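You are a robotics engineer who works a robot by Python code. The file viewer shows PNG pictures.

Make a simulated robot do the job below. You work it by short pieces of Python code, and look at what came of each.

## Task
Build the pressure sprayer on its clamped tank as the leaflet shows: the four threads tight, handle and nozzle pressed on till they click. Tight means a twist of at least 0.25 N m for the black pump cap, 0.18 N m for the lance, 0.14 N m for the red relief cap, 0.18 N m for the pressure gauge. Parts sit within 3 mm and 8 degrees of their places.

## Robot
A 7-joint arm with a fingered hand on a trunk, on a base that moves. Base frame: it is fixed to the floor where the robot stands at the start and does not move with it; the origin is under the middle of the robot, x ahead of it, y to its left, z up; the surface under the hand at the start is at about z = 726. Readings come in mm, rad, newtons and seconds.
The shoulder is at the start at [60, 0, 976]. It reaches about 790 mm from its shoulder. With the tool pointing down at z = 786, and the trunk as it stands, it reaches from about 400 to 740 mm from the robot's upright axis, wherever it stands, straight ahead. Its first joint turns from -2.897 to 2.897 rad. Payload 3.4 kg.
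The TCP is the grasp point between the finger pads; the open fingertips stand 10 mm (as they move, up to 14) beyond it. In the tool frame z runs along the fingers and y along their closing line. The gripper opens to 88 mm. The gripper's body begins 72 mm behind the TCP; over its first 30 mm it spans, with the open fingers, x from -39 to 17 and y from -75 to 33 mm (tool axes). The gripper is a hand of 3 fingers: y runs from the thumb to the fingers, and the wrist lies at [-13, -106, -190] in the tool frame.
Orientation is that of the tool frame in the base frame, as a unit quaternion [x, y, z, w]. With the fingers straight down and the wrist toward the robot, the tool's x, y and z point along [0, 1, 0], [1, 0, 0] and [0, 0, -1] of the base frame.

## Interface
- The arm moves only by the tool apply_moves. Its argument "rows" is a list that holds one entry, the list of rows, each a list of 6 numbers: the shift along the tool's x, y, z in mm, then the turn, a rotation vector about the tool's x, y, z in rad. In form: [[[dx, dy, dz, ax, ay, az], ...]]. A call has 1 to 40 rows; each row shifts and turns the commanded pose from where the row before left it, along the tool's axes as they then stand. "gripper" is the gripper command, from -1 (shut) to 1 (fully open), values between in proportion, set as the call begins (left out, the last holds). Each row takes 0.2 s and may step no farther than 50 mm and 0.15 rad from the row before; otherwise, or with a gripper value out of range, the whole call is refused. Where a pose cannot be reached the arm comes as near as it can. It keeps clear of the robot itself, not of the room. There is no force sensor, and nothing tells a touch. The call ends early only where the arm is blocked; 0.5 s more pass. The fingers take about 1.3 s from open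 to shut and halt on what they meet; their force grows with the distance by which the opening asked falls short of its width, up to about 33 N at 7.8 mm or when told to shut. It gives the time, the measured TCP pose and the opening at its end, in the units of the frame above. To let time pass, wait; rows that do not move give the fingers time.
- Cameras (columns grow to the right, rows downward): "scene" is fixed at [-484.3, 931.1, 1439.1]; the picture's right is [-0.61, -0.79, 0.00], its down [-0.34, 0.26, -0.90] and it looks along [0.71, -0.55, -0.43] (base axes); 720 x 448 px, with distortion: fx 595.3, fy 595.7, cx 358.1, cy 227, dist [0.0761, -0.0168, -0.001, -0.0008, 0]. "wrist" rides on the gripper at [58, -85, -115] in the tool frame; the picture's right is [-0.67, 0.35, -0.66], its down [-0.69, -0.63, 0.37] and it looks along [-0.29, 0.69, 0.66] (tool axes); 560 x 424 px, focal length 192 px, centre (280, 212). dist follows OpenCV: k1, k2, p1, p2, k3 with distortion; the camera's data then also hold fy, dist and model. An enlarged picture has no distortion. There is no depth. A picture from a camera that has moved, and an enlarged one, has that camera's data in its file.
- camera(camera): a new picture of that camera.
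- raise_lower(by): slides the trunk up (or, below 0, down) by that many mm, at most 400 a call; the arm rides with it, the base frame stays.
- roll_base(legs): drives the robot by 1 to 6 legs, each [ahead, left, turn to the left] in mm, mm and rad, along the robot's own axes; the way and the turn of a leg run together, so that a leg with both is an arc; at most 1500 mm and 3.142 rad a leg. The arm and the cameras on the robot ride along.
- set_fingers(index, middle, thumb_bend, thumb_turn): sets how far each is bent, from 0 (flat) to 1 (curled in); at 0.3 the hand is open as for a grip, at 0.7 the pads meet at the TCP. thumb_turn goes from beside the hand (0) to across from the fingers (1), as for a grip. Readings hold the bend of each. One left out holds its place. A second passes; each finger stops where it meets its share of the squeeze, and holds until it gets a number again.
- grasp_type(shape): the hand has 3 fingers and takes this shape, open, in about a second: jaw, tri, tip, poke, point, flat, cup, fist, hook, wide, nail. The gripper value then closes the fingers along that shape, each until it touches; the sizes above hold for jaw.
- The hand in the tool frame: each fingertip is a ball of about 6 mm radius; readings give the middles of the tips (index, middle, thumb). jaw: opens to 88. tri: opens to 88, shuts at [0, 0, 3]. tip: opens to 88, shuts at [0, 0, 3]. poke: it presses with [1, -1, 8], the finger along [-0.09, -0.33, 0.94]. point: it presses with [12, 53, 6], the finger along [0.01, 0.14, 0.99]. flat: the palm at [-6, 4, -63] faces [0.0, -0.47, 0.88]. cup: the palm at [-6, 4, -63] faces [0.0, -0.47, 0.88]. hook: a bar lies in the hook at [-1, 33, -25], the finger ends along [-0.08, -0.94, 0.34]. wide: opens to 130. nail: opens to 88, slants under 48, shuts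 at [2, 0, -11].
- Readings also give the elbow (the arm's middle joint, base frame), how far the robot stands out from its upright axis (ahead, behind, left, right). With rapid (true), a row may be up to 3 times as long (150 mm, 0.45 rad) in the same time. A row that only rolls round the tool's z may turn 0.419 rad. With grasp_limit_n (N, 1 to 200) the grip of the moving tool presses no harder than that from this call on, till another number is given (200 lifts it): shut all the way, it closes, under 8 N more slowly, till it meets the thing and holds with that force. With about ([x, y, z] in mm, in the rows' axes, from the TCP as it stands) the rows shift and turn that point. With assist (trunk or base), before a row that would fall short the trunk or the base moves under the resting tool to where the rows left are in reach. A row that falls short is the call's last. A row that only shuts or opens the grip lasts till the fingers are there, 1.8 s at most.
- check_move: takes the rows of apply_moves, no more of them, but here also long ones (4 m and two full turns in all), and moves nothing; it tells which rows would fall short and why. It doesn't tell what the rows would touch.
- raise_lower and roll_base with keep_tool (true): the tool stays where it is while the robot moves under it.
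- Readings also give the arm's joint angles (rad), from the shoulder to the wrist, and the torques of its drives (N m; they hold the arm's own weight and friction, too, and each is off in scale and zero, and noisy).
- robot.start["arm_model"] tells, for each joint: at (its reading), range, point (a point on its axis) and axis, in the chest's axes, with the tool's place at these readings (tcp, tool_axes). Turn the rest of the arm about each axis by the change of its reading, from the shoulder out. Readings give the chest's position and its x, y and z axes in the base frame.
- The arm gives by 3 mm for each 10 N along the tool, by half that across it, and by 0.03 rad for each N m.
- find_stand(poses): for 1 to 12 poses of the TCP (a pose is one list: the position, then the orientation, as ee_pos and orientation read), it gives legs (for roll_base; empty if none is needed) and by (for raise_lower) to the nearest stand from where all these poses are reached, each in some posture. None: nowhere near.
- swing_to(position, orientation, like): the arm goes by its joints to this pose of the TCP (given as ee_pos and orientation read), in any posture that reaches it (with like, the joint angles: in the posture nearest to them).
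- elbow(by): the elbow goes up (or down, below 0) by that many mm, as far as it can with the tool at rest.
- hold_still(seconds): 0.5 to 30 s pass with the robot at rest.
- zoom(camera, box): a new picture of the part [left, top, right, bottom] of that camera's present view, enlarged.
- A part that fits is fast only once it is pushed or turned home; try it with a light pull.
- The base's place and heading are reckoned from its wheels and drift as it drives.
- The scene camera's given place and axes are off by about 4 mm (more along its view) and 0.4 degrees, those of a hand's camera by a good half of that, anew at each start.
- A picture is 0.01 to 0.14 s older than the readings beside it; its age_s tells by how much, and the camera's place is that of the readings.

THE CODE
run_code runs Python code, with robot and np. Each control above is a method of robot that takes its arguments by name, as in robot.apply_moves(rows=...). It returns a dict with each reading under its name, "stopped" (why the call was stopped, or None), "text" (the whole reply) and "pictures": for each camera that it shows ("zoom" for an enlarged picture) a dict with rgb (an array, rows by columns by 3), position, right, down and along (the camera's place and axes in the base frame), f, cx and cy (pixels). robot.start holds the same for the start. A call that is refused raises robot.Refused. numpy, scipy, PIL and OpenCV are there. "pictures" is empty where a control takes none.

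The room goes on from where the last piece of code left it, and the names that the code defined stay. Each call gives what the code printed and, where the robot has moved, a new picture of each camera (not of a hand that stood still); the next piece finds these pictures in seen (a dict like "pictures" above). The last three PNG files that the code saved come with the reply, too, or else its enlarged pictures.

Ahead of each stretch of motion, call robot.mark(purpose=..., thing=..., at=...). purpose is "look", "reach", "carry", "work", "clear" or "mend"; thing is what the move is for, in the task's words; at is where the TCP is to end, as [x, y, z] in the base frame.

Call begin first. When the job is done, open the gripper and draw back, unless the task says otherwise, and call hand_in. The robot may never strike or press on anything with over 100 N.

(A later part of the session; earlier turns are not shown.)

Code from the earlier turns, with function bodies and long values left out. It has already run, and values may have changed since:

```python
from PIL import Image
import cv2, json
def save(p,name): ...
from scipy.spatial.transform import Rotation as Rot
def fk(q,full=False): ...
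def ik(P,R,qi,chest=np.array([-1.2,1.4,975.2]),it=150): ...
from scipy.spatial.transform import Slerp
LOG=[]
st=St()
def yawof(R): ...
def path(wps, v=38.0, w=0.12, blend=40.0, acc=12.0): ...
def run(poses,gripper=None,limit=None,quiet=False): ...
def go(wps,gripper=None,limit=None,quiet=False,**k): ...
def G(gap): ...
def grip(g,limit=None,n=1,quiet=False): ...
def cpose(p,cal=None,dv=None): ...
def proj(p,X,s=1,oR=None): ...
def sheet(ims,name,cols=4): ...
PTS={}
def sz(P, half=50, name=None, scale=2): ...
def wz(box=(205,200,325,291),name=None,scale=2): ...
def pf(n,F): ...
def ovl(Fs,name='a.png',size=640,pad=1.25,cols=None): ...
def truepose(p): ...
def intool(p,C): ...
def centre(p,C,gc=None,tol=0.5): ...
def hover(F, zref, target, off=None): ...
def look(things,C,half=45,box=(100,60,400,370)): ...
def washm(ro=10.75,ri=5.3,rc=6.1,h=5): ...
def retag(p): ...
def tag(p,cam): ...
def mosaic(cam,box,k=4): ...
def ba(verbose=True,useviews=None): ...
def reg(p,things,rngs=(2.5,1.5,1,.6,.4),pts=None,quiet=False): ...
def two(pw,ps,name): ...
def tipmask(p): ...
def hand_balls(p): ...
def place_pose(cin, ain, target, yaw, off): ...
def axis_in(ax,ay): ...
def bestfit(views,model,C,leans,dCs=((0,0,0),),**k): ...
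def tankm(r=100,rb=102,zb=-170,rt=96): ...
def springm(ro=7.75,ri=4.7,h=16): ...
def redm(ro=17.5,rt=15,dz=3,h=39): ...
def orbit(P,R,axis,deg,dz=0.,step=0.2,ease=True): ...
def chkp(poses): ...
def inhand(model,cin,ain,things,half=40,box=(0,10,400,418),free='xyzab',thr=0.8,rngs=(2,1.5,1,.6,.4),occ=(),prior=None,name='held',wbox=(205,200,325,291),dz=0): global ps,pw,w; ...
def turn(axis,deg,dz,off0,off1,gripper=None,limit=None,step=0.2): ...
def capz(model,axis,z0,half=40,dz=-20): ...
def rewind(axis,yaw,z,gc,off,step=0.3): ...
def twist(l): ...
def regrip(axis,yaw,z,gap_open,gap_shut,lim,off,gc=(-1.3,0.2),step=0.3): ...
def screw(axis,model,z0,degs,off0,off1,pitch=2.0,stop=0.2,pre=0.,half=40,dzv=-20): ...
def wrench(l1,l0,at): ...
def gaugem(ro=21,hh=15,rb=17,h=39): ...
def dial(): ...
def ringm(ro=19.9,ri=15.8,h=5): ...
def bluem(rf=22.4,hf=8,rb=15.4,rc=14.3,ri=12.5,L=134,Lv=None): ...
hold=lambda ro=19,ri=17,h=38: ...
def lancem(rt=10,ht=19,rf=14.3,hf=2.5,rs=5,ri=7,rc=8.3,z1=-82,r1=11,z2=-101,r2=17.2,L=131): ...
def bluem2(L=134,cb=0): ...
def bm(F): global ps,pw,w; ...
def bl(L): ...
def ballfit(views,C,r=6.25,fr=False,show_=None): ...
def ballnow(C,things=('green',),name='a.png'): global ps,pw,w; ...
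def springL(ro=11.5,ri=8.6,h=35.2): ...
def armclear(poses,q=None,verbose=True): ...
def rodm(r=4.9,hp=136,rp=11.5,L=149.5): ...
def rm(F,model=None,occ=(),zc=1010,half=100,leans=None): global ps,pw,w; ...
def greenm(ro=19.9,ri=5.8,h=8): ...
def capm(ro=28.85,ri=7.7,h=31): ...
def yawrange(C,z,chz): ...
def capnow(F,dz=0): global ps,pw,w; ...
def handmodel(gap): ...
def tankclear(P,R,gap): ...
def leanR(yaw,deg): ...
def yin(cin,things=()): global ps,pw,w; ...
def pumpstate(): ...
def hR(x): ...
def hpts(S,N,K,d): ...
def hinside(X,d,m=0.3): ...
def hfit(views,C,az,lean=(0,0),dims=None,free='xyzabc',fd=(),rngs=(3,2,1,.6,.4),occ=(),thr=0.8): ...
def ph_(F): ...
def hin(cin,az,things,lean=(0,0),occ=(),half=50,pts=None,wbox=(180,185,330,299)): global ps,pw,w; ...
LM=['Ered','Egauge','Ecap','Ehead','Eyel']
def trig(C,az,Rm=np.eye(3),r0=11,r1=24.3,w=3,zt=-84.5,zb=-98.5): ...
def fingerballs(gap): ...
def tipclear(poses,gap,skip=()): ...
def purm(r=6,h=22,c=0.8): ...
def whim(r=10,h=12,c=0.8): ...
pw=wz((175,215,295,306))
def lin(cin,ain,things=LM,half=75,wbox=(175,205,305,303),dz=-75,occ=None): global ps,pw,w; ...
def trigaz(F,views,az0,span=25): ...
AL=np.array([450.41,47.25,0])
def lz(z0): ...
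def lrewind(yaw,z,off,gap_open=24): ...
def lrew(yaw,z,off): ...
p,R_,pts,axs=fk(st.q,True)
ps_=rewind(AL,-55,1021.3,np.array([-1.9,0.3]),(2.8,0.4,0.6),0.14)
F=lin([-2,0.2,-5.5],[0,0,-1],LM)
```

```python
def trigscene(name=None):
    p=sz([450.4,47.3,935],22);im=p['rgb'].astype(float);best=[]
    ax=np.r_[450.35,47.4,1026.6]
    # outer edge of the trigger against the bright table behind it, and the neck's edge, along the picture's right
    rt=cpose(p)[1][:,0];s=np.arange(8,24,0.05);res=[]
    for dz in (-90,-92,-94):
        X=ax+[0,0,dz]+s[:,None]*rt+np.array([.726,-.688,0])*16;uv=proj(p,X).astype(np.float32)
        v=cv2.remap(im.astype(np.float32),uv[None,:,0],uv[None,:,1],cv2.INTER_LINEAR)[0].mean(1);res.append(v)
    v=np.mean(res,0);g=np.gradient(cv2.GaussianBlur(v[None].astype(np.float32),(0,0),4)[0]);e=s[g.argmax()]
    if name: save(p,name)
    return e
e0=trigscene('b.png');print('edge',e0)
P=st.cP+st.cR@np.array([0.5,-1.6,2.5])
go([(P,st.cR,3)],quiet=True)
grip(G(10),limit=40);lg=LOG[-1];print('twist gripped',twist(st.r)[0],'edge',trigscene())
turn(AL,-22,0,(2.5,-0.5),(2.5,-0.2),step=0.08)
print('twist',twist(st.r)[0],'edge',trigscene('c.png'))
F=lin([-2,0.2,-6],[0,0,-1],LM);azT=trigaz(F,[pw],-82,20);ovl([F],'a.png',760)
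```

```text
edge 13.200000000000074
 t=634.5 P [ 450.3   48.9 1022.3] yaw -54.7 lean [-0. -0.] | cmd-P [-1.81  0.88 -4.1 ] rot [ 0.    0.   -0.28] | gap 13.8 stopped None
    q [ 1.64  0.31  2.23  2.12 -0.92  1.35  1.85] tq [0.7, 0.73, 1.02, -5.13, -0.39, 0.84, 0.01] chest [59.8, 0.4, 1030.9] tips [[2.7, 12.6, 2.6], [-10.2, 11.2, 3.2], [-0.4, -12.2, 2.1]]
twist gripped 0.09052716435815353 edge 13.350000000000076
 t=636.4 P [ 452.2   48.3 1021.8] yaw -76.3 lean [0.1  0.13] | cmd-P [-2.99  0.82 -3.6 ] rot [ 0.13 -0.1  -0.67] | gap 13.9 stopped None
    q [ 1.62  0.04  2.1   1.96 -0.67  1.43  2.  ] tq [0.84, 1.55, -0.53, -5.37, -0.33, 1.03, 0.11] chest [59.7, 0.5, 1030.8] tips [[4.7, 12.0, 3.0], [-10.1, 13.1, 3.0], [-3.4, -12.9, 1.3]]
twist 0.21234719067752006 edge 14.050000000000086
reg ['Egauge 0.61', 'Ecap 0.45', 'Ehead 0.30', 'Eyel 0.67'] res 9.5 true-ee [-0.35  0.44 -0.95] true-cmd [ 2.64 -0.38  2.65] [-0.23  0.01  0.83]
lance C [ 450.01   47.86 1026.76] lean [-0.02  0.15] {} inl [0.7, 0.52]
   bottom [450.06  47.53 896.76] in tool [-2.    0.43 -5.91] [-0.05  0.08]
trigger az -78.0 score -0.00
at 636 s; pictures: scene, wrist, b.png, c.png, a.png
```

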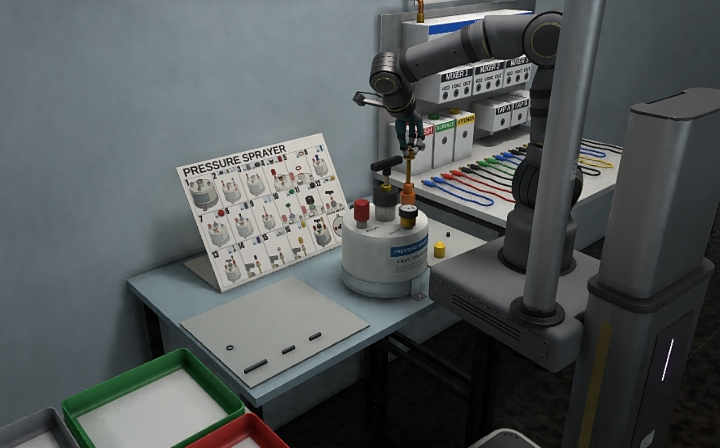

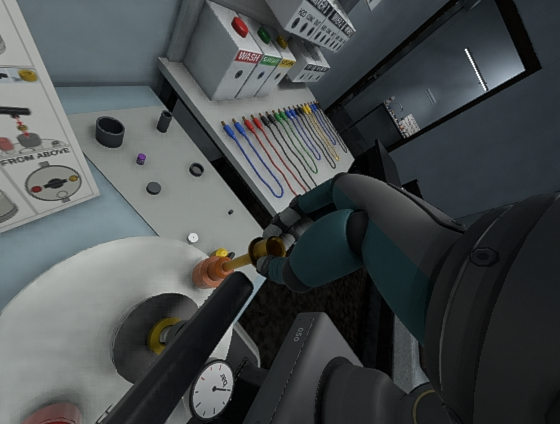

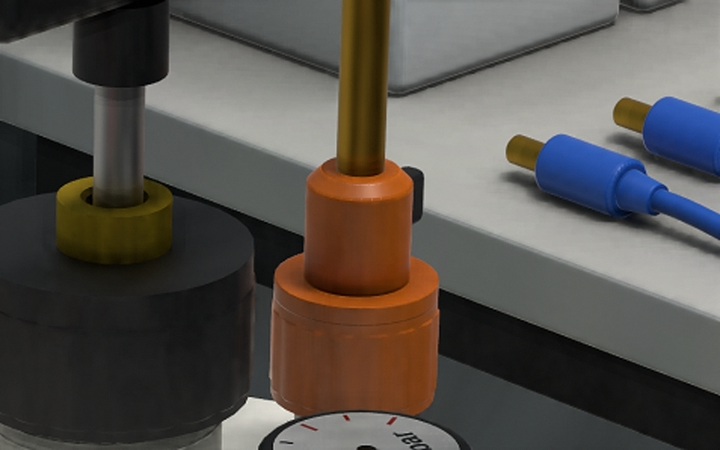

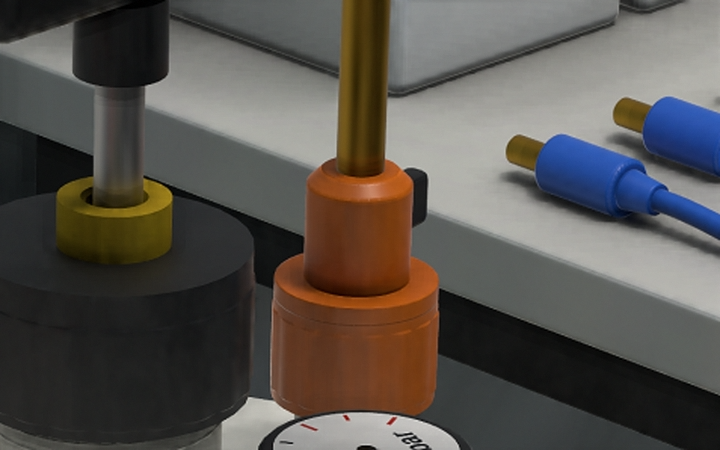

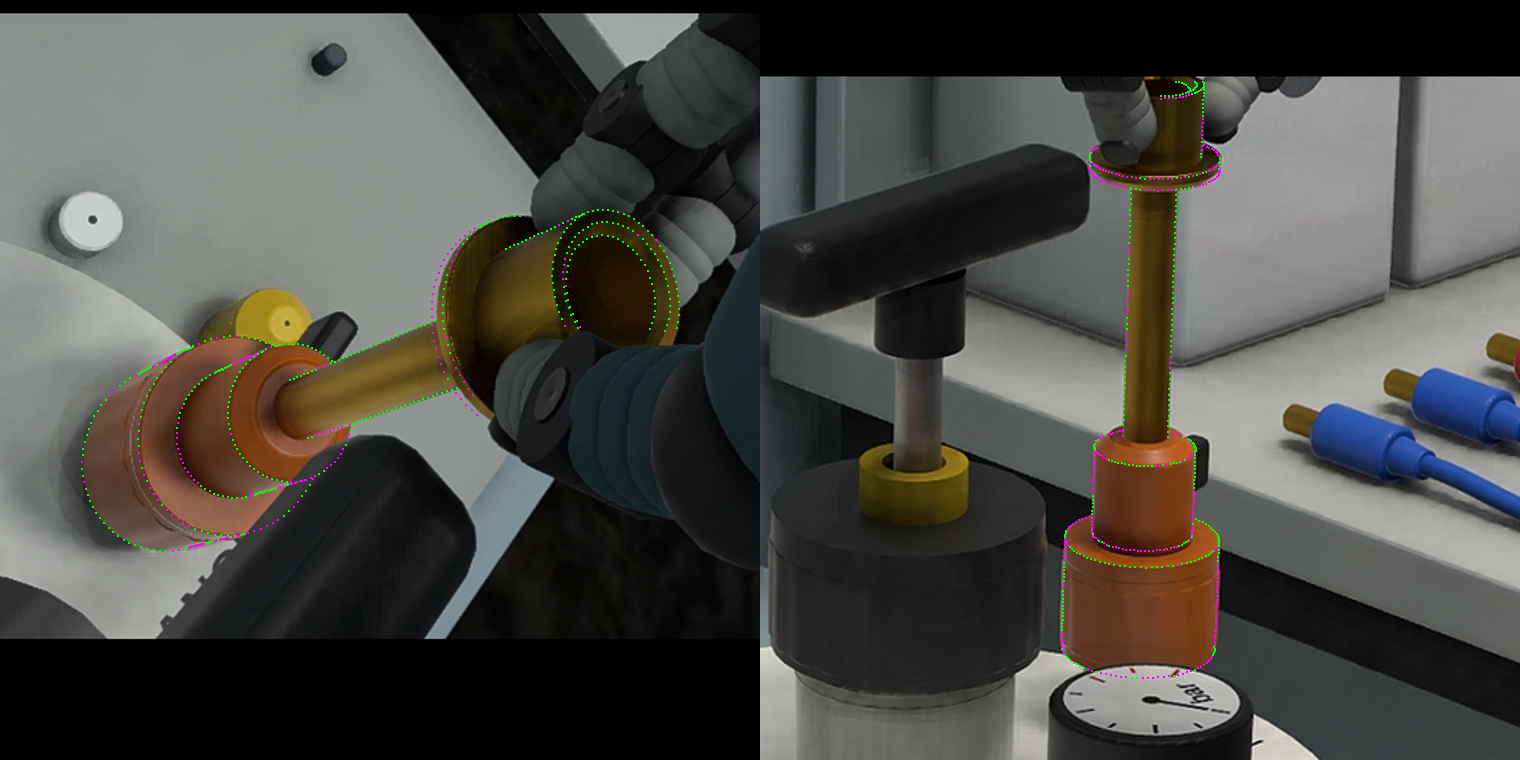

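```python
turn(AL,-15,0,(2.5,-0.2),(2.6,-0.1),gripper=G(8.5),step=0.07)
print('twist',twist(st.r)[0],'edge',trigscene('c.png'))
F=lin([-2,0.2,-6],[0,0,-1],LM);ovl([F],'a.png',760)
```

```text
t=638.0 P [ 452.5   48.  1020.2] yaw -91.4 lean [0.12 0.23] | cmd-P [-3.01  0.63 -2.  ] rot [ 0.23 -0.12 -0.62] | gap 12.9 stopped None
    q [ 1.68 -0.17  2.04  1.85 -0.45  1.49  2.04] tq [0.69, 2.4, -1.38, -3.83, 0.02, 1.31, 0.06] chest [59.8, 0.5, 1030.9] tips [[7.1, 10.0, 1.7], [-8.8, 11.7, 2.2], [2.3, -11.9, 2.1]]
twist 0.2262596848244594 edge 15.300000000000104
reg ['Egauge 0.28', 'Ecap 0.48', 'Ehead 0.25', 'Eyel 0.77'] res 2.7 true-ee [-0.09  0.85 -0.6 ] true-cmd [2.91 0.22 1.4 ] [-0.21  0.23  0.57]
lance C [ 450.16   47.65 1026.72] lean [ 0.02 -0.11] {} inl [0.62, 0.55]
   bottom [450.12  47.89 896.72] in tool [-2.24  1.28 -7.1 ] [-0.21  0.32]
at 638 s; pictures: scene, wrist, c.png, a.png
```

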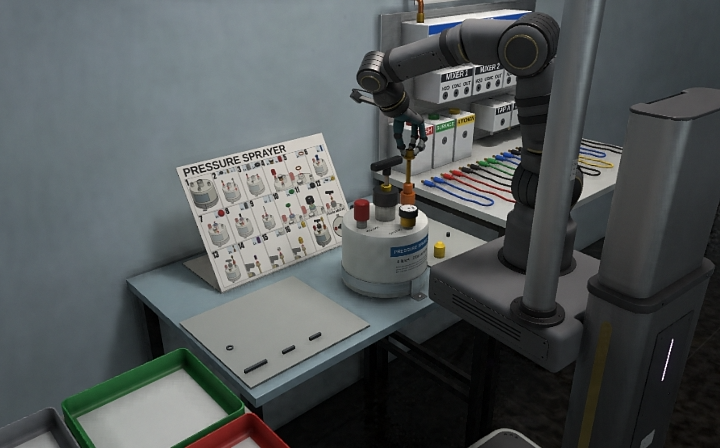

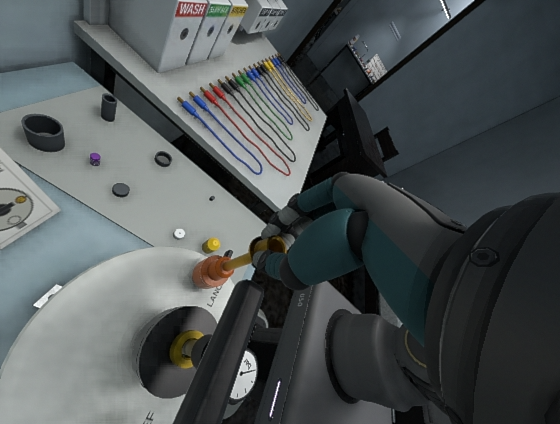

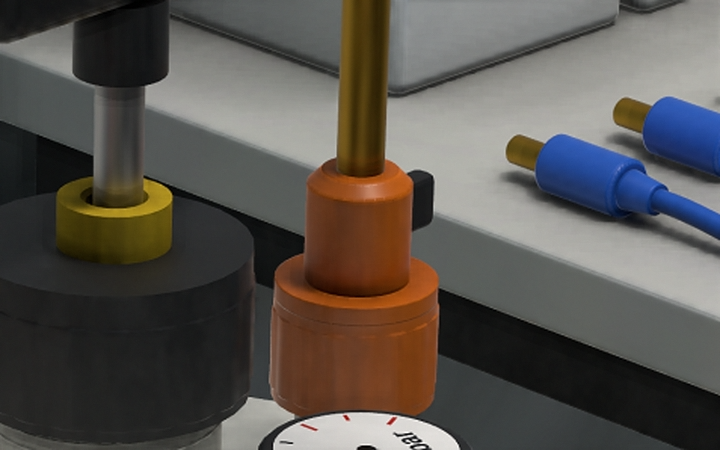

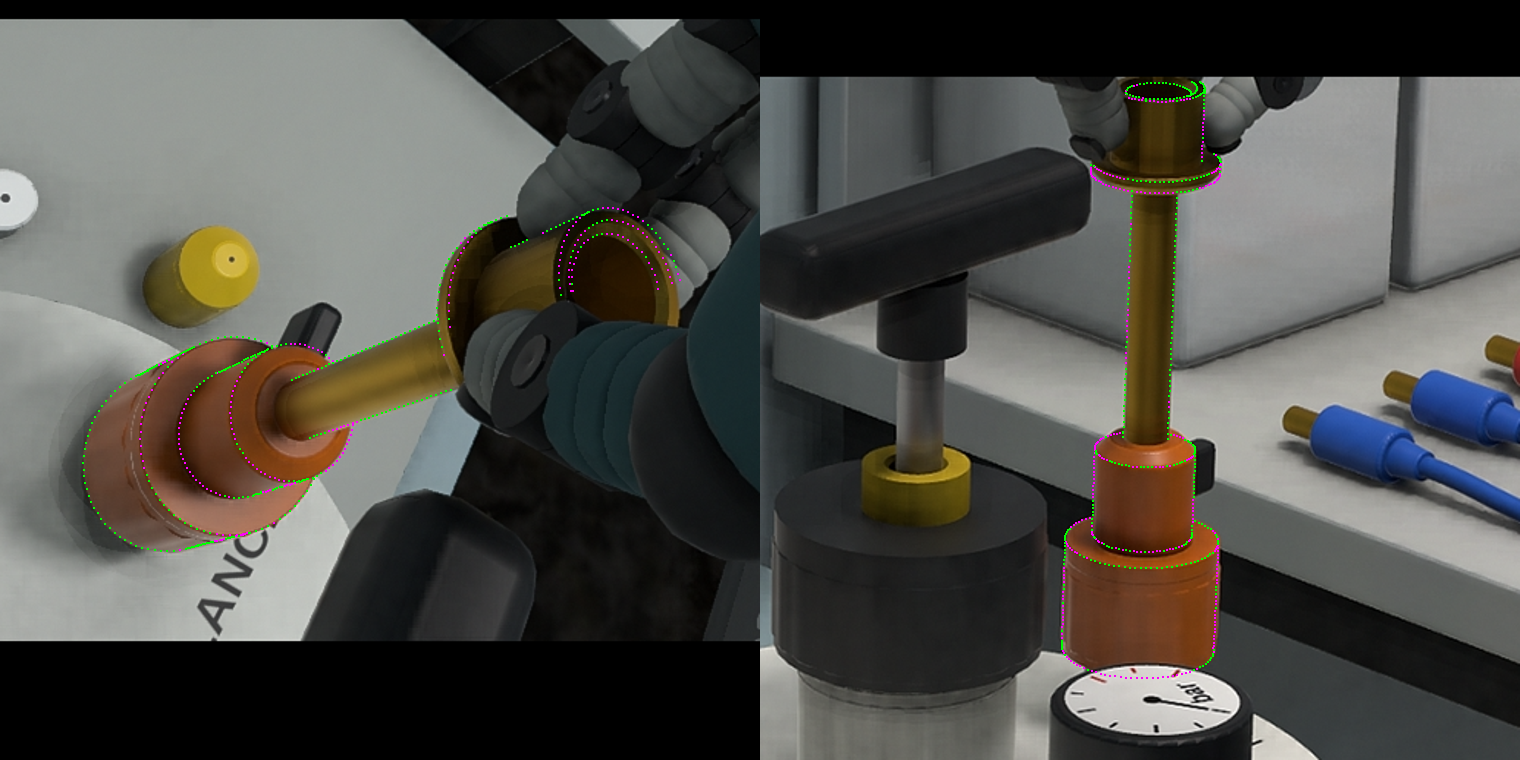

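```python
turn(AL,-11,0,(2.6,-0.1),(2.6,0),step=0.07)
print('twist',twist(st.r)[0],'edge',trigscene('c.png'));lt=LOG[-1]
F=lin([-2,0.2,-6],[0,0,-1],LM);azT=trigaz(F,[pw],-86,12);ovl([F],'a.png',760)
```

```text
t=639.3 P [ 453.5   44.4 1020.9] yaw -102.9 lean [0.01 0.11] | cmd-P [-3.79  3.78 -2.7 ] rot [ 0.11 -0.01 -0.14] | gap 9.0 stopped None
    q [ 1.8  -0.28  2.08  1.76 -0.33  1.57  2.1 ] tq [-2.54, 3.45, 1.09, -4.49, 1.35, 2.01, -0.21] chest [59.4, 0.8, 1030.1] tips [[4.8, 7.4, 1.4], [-9.1, 10.6, 3.3], [8.9, 2.2, -3.6]]
twist 0.16437316902750398 edge 15.0500000000001
reg ['Egauge 0.25', 'Ecap 0.45', 'Ehead 0.29', 'Eyel 0.77'] res 3.0 true-ee [ 0.2   0.19 -1.15] true-cmd [ 4.   -3.59  1.55] [-0.27  0.1   0.06]
lance C [ 449.87   47.97 1026.77] lean [-0.17  0.16] {} inl [0.63, 0.54]
   bottom [450.27  47.61 896.77] in tool [-4.49 -2.39 -7.03] [-0.24  0.17]
trigger az -81.5 score 0.40
at 639 s; pictures: scene, wrist, c.png, a.png
```

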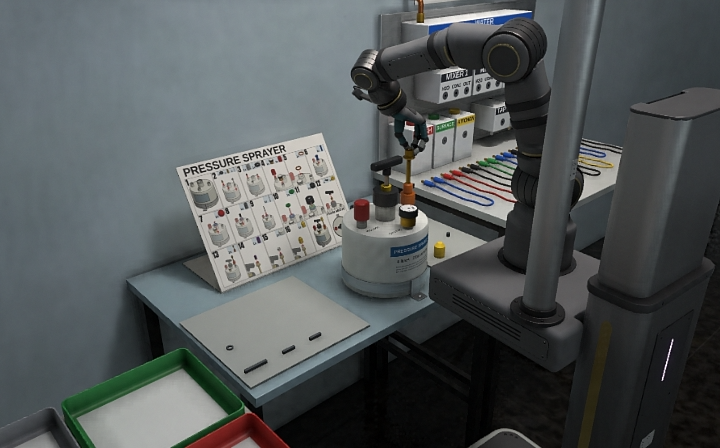

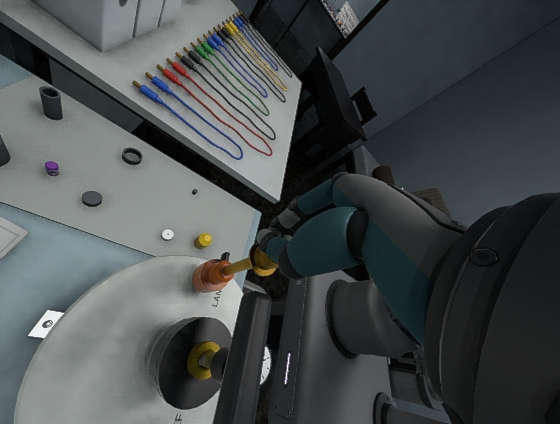

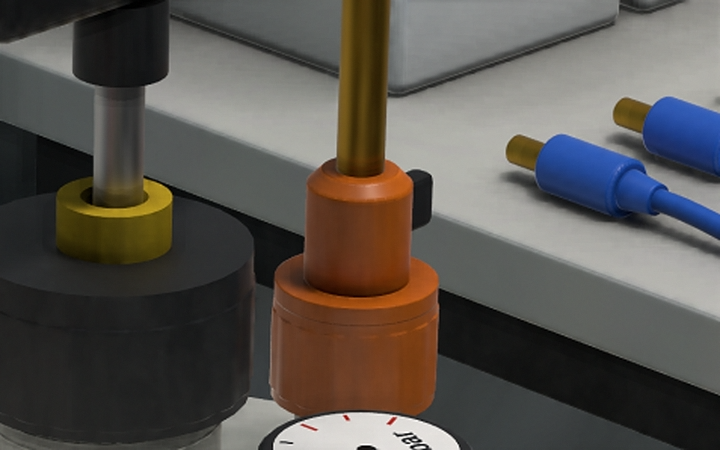

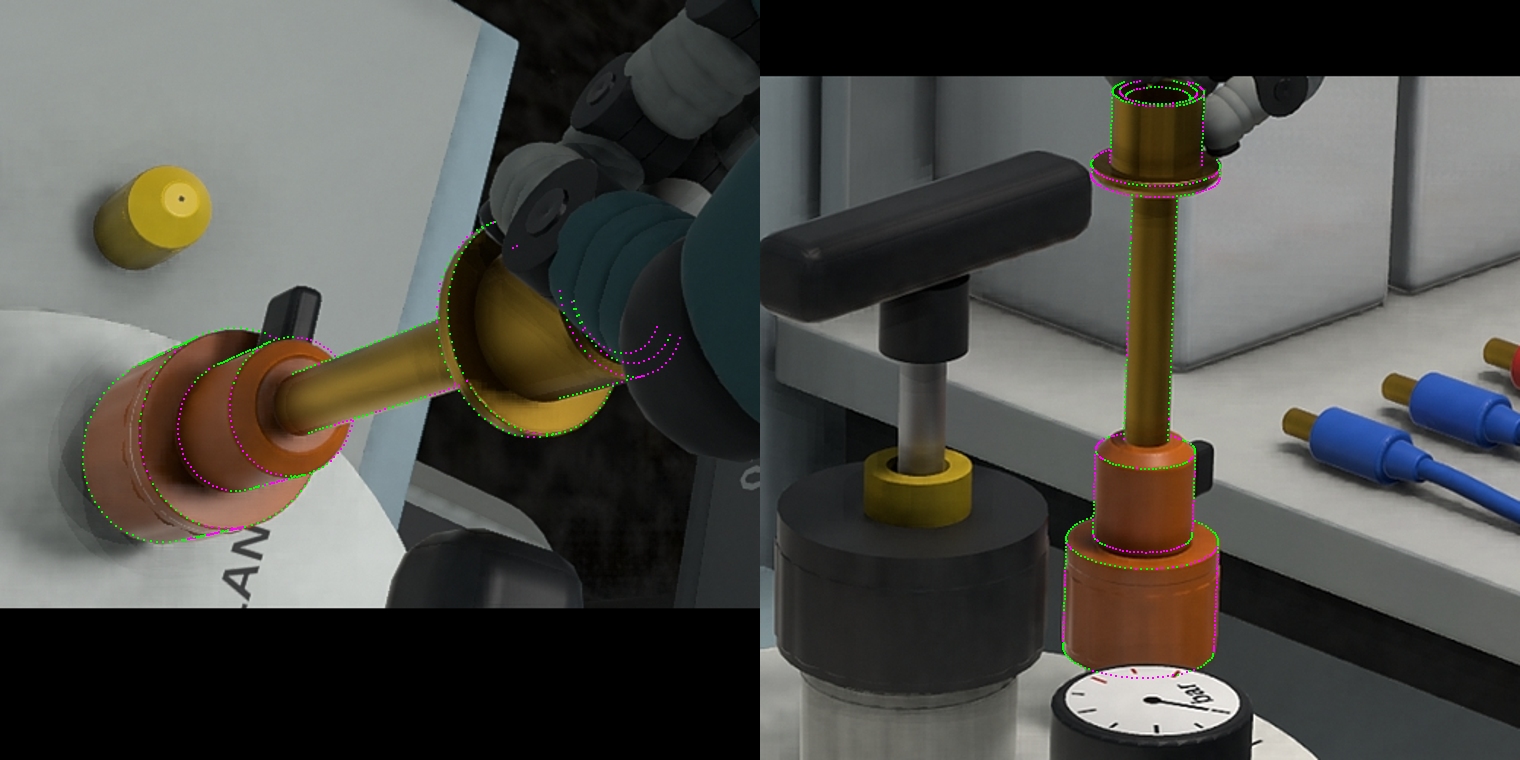

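```python
PTS['lance']=np.array([450.3,47.55,1026.65])
def Rt_(yaw,th):
    c,s=np.cos(np.radians(th)),np.sin(np.radians(th));return Rot.from_euler('z',yaw,degrees=True).as_matrix()@np.array([[0,c,s],[1,0,0],[0,s,-c]]).T
def handballs(gap):
    h=gap/2+6;B=[]
    def ch(pts,rs):
        for a,b,ra,rb in zip(pts[:-1],pts[1:],rs[:-1],rs[1:]):
            for s in np.linspace(0,1,5): B.append(np.r_[np.array(a)+(np.array(b,float)-a)*s,ra+(rb-ra)*s])
    k=(h-12)/38
    for x,x0 in ((5,12),(-9.5,-14)): ch([(x,h,3),(x+(x0-x)*.2,h+12.7-5*k,-5-3*k),(x+(x0-x)*.4,h+24-20*k,-26),(x0,24,-75)],[6.5,7,8,9])
    ch([(0,-h-1,2),(0,-h-8+5*k,-17),(0,-h-16+14*k,-46),(0,-28,-75)],[7.3,8.5,10.5,15])
    for c in ((-12,-85,-160,44),(-11,-65,-130,40),(-10,-40,-100,28),(-8,-10,-87,26),(58,-85,-120,24),(0,15,-78,18),(0,-30,-65,16),(-13,-106,-190,52)): B.append(np.array(c,float))
    return np.array(B)
def CYL(top=1026.7):
    x,y=PTS['lance'][:2];a=np.radians(-82)
    C={'ltop':(x,y,9.9,1010,top),'flange':(x,y,13.9,1007,1010.2),'stem':(x,y,4.9,946,1007),'lneck':(x,y,11,924,946),'lbase':(x,y,17.2,896.7,924.3),'trig':(x+17.5*np.cos(a),y+17.5*np.sin(a),4,928,940),'pump':(445.8,119,29,881,950),'gauge':(374,114.7,21,881,928),'tank':(445.7,119.1,100,722,881)}
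    for i,t in enumerate(np.linspace(-33.5,33.5,7)): C['bar%d'%i]=(445-t*np.sin(np.radians(4.5)),118.5+t,10,1003,1019.5)
    return C
def hclear(poses,gap,C=None,start=True):
    C=C or CYL();B0=handballs(gap);worst={};pp=([(st.cP,st.cR)] if start else [poses[0]])+list(poses)
    for k in range(1,len(pp)):
        sl=Slerp([0,1],Rot.from_matrix([pp[k-1][1],pp[k][1]]))
        for s in (.33,.67,1):
            B=pp[k-1][0]*(1-s)+pp[k][0]*s+B0[:,:3]@sl(s).as_matrix().T
            for n,(x,y,rr,z0,z1) in C.items():
                c=np.hypot(np.maximum(0,np.hypot(B[:,0]-x,B[:,1]-y)-rr),np.maximum(0,np.maximum(B[:,2]-z1,z0-B[:,2])))-B0[:,3];i=c.argmin();n=n.rstrip('0123456789')
                if n not in worst or c[i]<worst[n][0]: worst[n]=(round(float(c[i]),1),k-1)
    print(worst)
Rb=Rt_(38,42);gcb=np.array([-1.2,0.8,3]);Cb=np.r_[PTS['lance'][:2],910.5];OFB=np.array([2.0,0.3,0.5])
Pb=Cb-Rb@gcb-OFB
wps=[(st.cP+[0,0,30],st.cR,12),(np.array([470,15,1058]),-50),(Pb-Rb[:,2]*105+[0,0,20],Rt_(25,25)),(Pb-Rb[:,2]*55,Rb),(Pb-Rb[:,2]*14,Rb,12)]
ps_=path(wps,blend=[10,30,30,20],w=0.14);print(len(ps_),Pb);chkp(ps_);hclear(ps_[2:],48,start=False)
hclear([(Pb,Rb)],48,start=False);hclear(orbit(Pb,Rb,AL,-30),33,start=False)
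chkp(ps_+[(Pb,Rb)]+orbit(Pb,Rb,AL,-35))
q=st.q.copy();ch=np.array(st.r['chest position'])
for p,r in ps_: q,e1,e2=ik(p,r,q,ch,it=40)
print(q,fk(q,True)[2]+ch)
```

```text
28 [448.36  45.88 913.03]
every row is in reach

{'ltop': (15.6, 11), 'flange': (26.6, 12), 'stem': (21.3, 24), 'lneck': (10.2, 25), 'lbase': (4.0, 25), 'trig': (13.5, 24), 'pump': (28.7, 25), 'gauge': (80.7, 25), 'tank': (27.4, 25), 'bar': (17.4, 0)}
{'ltop': (40.5, 0), 'flange': (35.5, 0), 'stem': (28.0, 0), 'lneck': (13.2, 0), 'lbase': (4.2, 0), 'trig': (17.3, 0), 'pump': (19.5, 0), 'gauge': (71.5, 0), 'tank': (16.9, 0), 'bar': (57.3, 0)}
{'ltop': (40.5, 0), 'flange': (35.5, 0), 'stem': (26.1, 1), 'lneck': (7.4, 1), 'lbase': (-3.0, 1), 'trig': (13.7, 0), 'pump': (24.9, 0), 'gauge': (57.6, 2), 'tank': (16.9, 0), 'bar': (60.5, 0)}
every row is in reach

[ 0.46  0.37  0.09  2.03  0.96  1.22 -1.37] [[ 119.7     0.5   876.9 ]
 [ 119.81    0.49 1030.4 ]
 [ 144.98  -12.01 1103.3 ]
 [ 233.41  -52.77 1261.1 ]
 [ 319.97  -85.62 1211.21]
 [ 454.59 -134.22 1055.99]
 [ 464.76  -78.83 1014.45]]
at 639 s; pictures: scene, wrist
```

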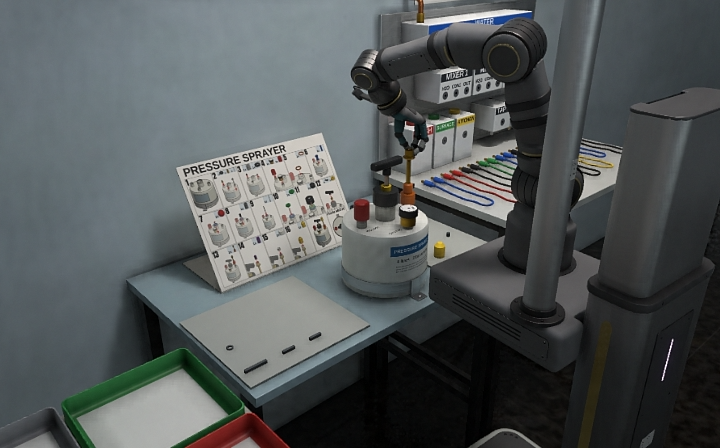

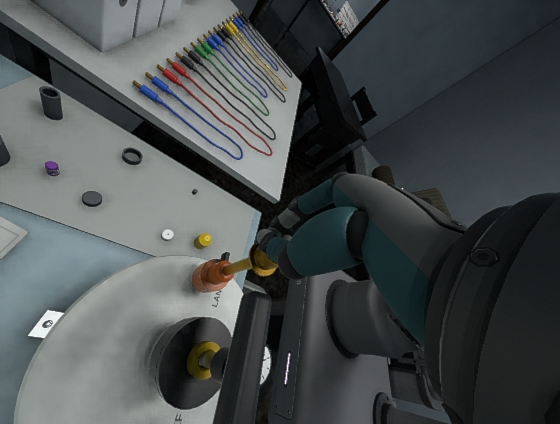

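```python
robot.mark(purpose='mend',thing='lance',at=[float(x) for x in Pb])
grip(G(24))
print('edge',trigscene())
go([(st.cP+[0,0,24],st.cR,10)],quiet=True)
wps=[(np.array([470,15,1062]),-50),(Pb-Rb[:,2]*105+[0,0,20],Rt_(25,25)),(Pb-Rb[:,2]*55,Rb),(Pb-Rb[:,2]*16,Rb,12)]
ps_=path(wps,blend=[30,30,20],w=0.14);hclear(ps_,52)
run(ps_,gripper=G(52))
w=mosaic('wrist',(0,10,400,418));reg(w,['lance','Ecap','Egauge','Eyel']);print(intool(w,Cb),truepose(w)[0]-st.cP);save(w,'a.png');save(sz([450,47,925],60),'b.png')
```

```text
t=641.0 P [ 451.7   47.9 1020.9] yaw -102.9 lean [ 0.21 -0.14] | cmd-P [-1.99  0.28 -2.7 ] rot [-0.14 -0.21 -0.14] | gap 24.0 stopped None
    q [ 1.79 -0.27  2.08  1.76 -0.32  1.57  2.11] tq [-0.33, 3.9, -1.03, -4.8, -0.17, 0.12, -0.03] chest [59.3, -0.0, 1030.8] tips [[5.2, 18.8, 3.3], [-8.8, 18.2, 2.8], [-0.8, -21.0, 2.6]]
edge 11.000000000000043
{'ltop': (16.5, 3), 'flange': (27.9, 0), 'stem': (23.0, 23), 'lneck': (12.4, 24), 'lbase': (6.3, 24), 'trig': (15.5, 23), 'pump': (29.6, 24), 'gauge': (82.4, 24), 'tank': (28.8, 24), 'bar': (13.6, 0)}
 t=648.3 P [454.8  36.5 929. ] yaw 38.2 lean [ 23.93 -29.99] | cmd-P [ 0.15  0.94 -4.08] rot [ 0.2  -0.33 -0.17] | gap 50.6 stopped None
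    q [ 1.48  1.69  1.73  2.01 -0.87  1.18  0.02] tq [-0.41, -5.07, 5.78, 0.81, 0.32, -0.59, 0.02] chest [58.0, -0.3, 1028.2] tips [[4.8, 32.1, 3.8], [-9.7, 31.9, 3.2], [0.6, -33.8, 1.9]]
reg ['lance 0.71', 'Ecap 0.50', 'Egauge 0.80', 'Eyel 0.84'] res 4.6 true-ee [ 1.82  1.16 -0.67] true-cmd [1.67 0.22 3.4 ] [0.03 0.09 0.16]
[-3.28  1.16 21.06] [1.67 0.22 3.4 ]
at 648 s; pictures: scene, wrist, a.png, b.png
```

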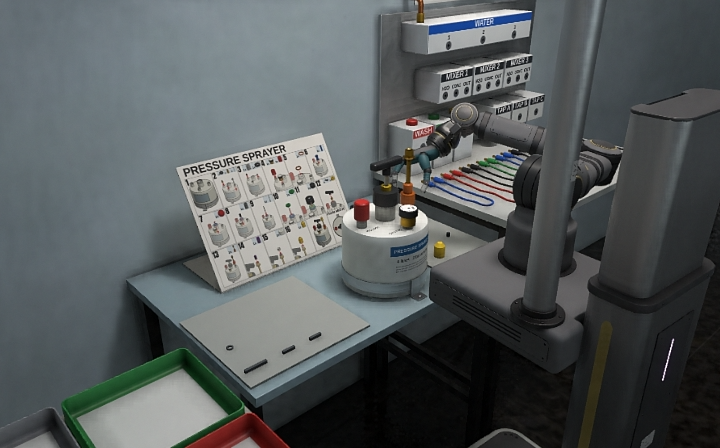

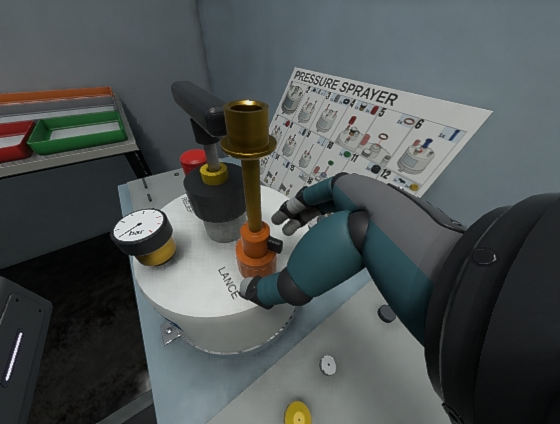

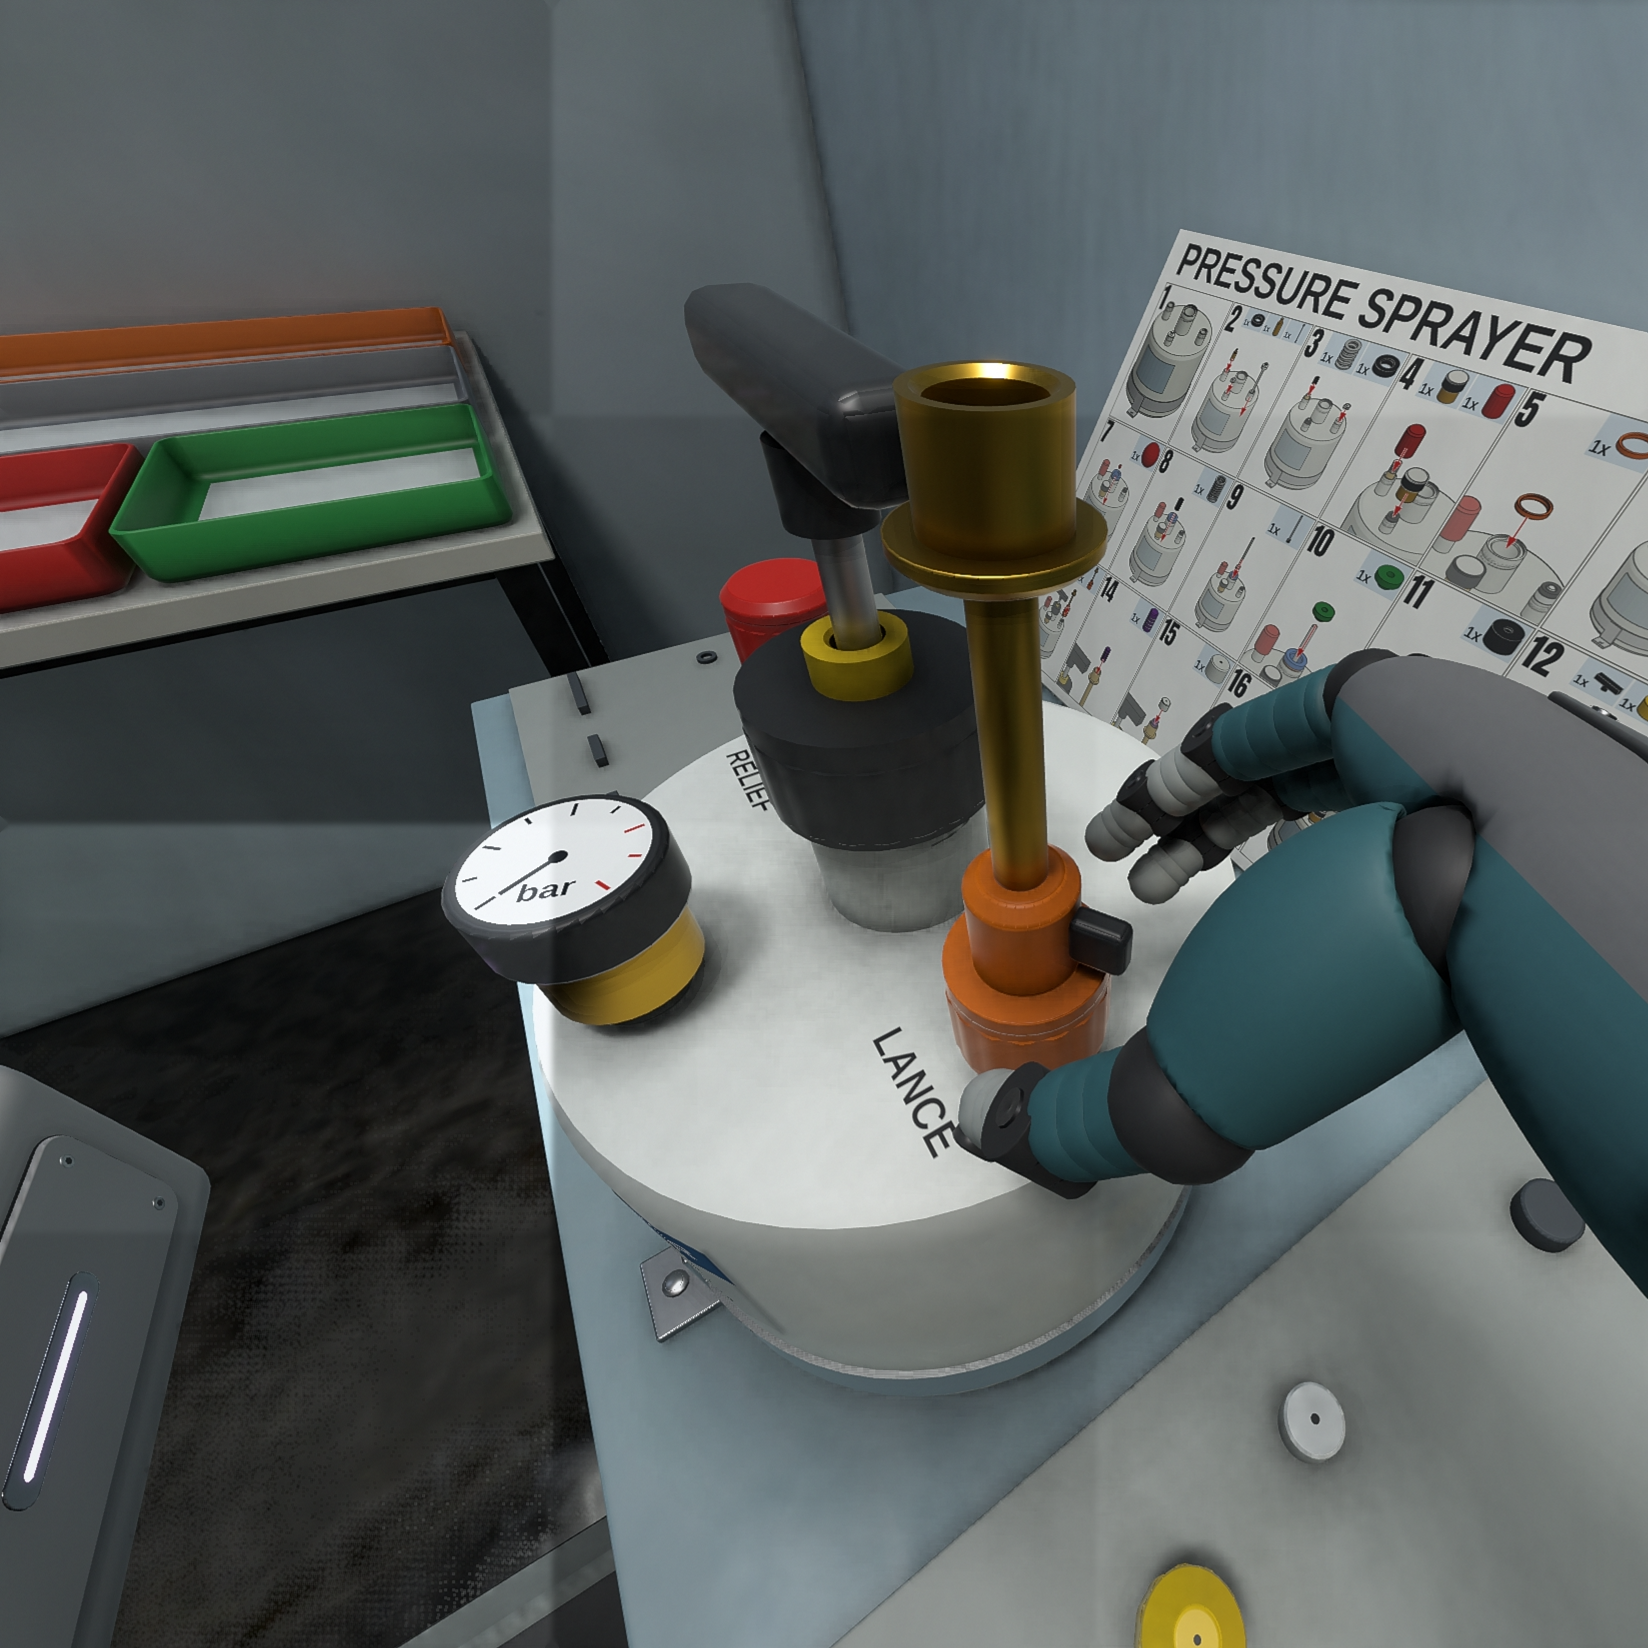

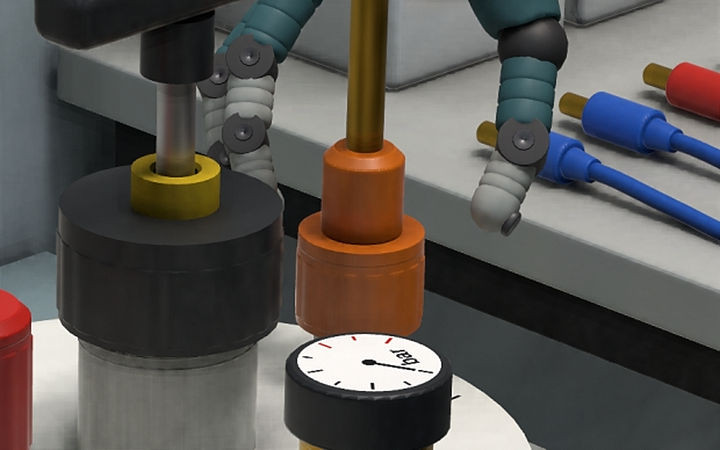

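```python
FLfix=dict(C=PTS['lance'],R=np.eye(3))
azT=trigaz(FLfix,[w],-65,30);print(st.r['elbow'])
P=st.cP+st.cR@(intool(w,Cb)-gcb)
go([(P,st.cR,6)])
lo=LOG[-1]
w=mosaic('wrist',(0,10,400,418));reg(w,['lance','Ecap','Egauge','Eyel']);print(intool(w,Cb),truepose(w)[0]-st.cP);w_open=w
pw=wz((200,170,340,276));pw['dv']=w['dv'];ps=sz([450,47,915],45);azT=trigaz(FLfix,[pw],-65,30)
sheet([Image.fromarray(pw['rgb']).resize((840,636)),Image.fromarray(ps['rgb']).resize((1018,636)).crop((89,0,929,636))],'a.png',2)
```

```text
trigger az -55.0 score 0.88
[174.2, -253.4, 1003.6]
 t=649.6 P [450.7  44.2 914.5] yaw 38.2 lean [ 23.93 -29.99] | cmd-P [-1.96  1.77 -4.38] rot [ 0.2  -0.33 -0.17] | gap 50.6 stopped None
    q [ 1.5   1.7   1.69  2.05 -0.9   1.13  0.02] tq [0.15, -4.53, 5.6, 0.97, 0.3, -0.62, 0.0] chest [58.0, -0.2, 1028.2] tips [[4.8, 32.1, 3.8], [-9.7, 31.9, 3.2], [0.6, -33.8, 1.9]]
reg ['lance 0.67', 'Ecap 0.56', 'Egauge 0.80', 'Eyel 0.83'] res 5.9 true-ee [ 0.13  2.18 -1.45] true-cmd [2.08 0.41 2.94] [0.13 0.11 0.1 ]
[-0.79  0.31  2.73] [2.08 0.41 2.94]
trigger az -53.8 score 0.86
at 650 s; pictures: scene, wrist, a.png
```

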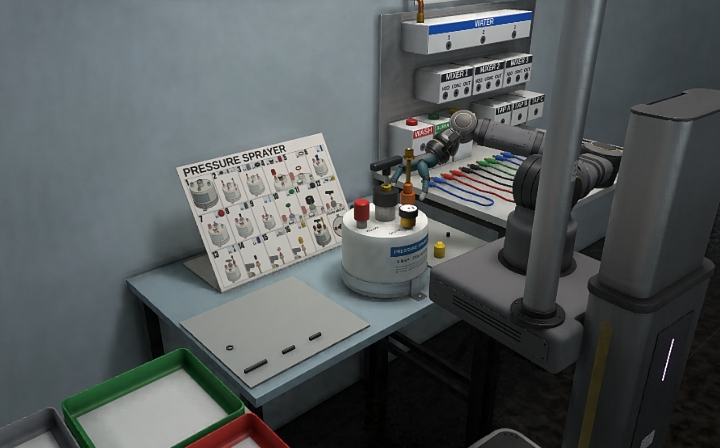

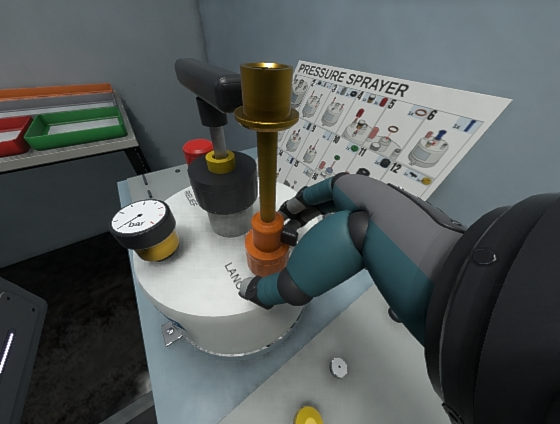

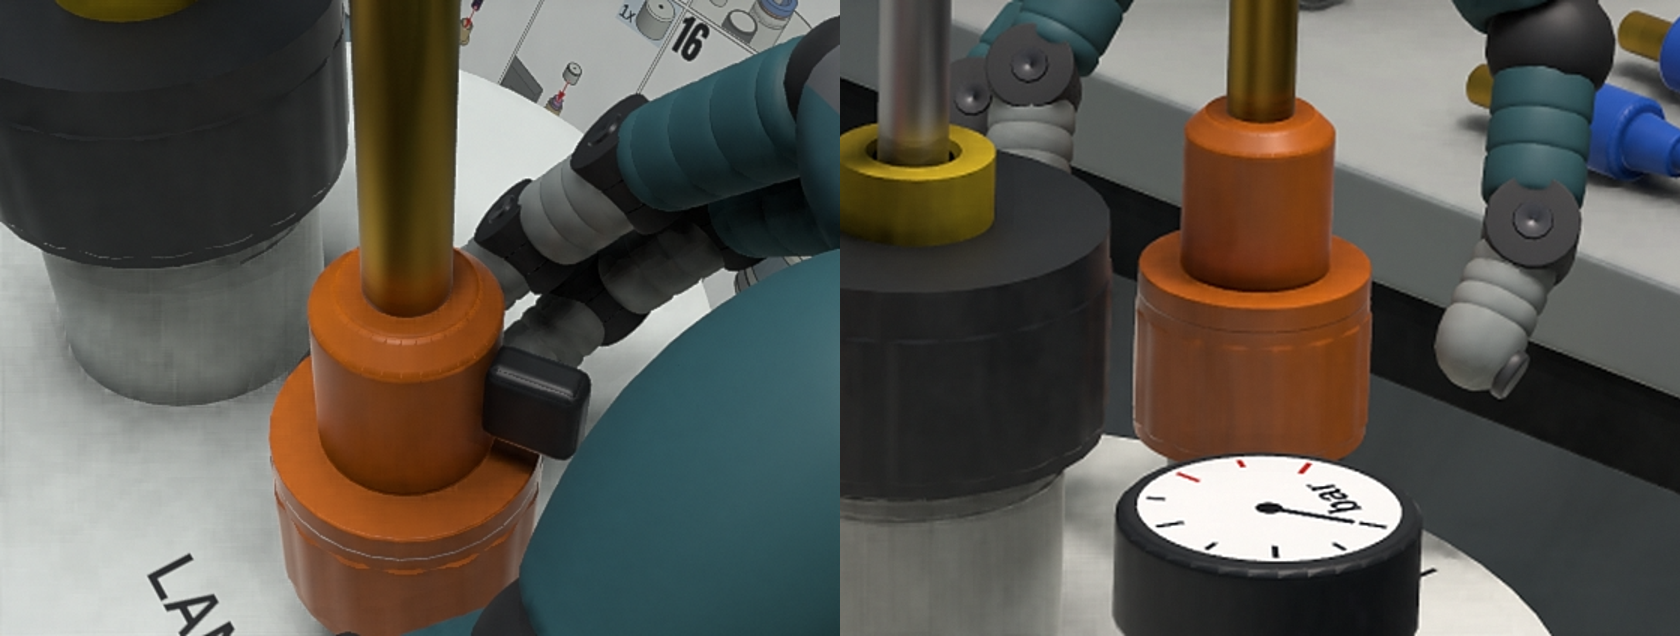

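```python
chkp(orbit(st.cP,st.cR,AL,-70))
robot.mark(purpose='work',thing='lance',at=[450,45,913])
grip(G(26),limit=28)
turn(PTS['lance'],-42,-0.1,(2.1,0.4),(2.1,0.4),step=0.1)
def blook():
    global w,pw,ps,azT
    w=mosaic('wrist',(0,10,400,418));reg(w,['lance','Ecap','Egauge','Eyel','Ered']);print(intool(w,Cb),truepose(w)[0]-st.cP)
    pw=wz((200,170,340,276));pw['dv']=w['dv'];ps=sz([450,47,915],45);azT=trigaz(FLfix,[pw],-85,35);print('edge',trigscene())
    sheet([Image.fromarray(pw['rgb']).resize((840,636)),Image.fromarray(ps['rgb']).resize((1018,636)).crop((89,0,929,636))],'a.png',2)
blook()
```

```text
would fall short: row 6, 7, 8, 9 (row 6: joint 4 at its end (1 is at the shoulder); short by 1.0 mm and 0.157 rad; the last pose is in reach with the trunk moved by -150.0 mm; with assist the robot looks for a place from which the rows are in reach)

 t=651.3 P [450.6  44.3 914.2] yaw 38.2 lean [ 23.93 -29.99] | cmd-P [-1.86  1.67 -4.08] rot [ 0.2  -0.33 -0.17] | gap 26.3 stopped None
    q [ 1.5   1.7   1.69  2.05 -0.9   1.13  0.02] tq [0.16, -4.97, 5.76, 1.08, 0.4, -0.33, 0.03] chest [58.1, -0.2, 1028.2] tips [[5.5, 19.8, 2.8], [-10.3, 19.4, 3.3], [-0.3, -20.1, 1.9]]
 t=654.0 P [450.3  46.2 913.2] yaw -3.4 lean [ -2.23 -38.5 ] | cmd-P [-2.49 -0.29 -3.18] rot [-0.31 -0.09 -0.57] | gap 27.5 stopped None
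    q [ 1.87  1.31  1.62  2.56 -1.4   0.45  1.  ] tq [1.47, -3.36, 4.76, -2.2, -0.14, -0.83, 0.06] chest [58.9, -0.5, 1028.8] tips [[6.4, 19.5, 4.4], [-10.3, 19.4, 3.3], [-1.5, -20.3, 2.0]]
reg ['lance 0.66', 'Ecap 0.60', 'Egauge 0.68', 'Eyel 0.81', 'Ered 0.50'] res 6.6 true-ee [ 0.02  1.56 -0.73] true-cmd [2.51 1.85 2.46] [0.39 0.14 0.57]
[-1.48 -0.    1.31] [2.51 1.85 2.46]
trigger az -80.5 score 0.89
edge 15.550000000000107
at 654 s; pictures: scene, wrist, a.png
```

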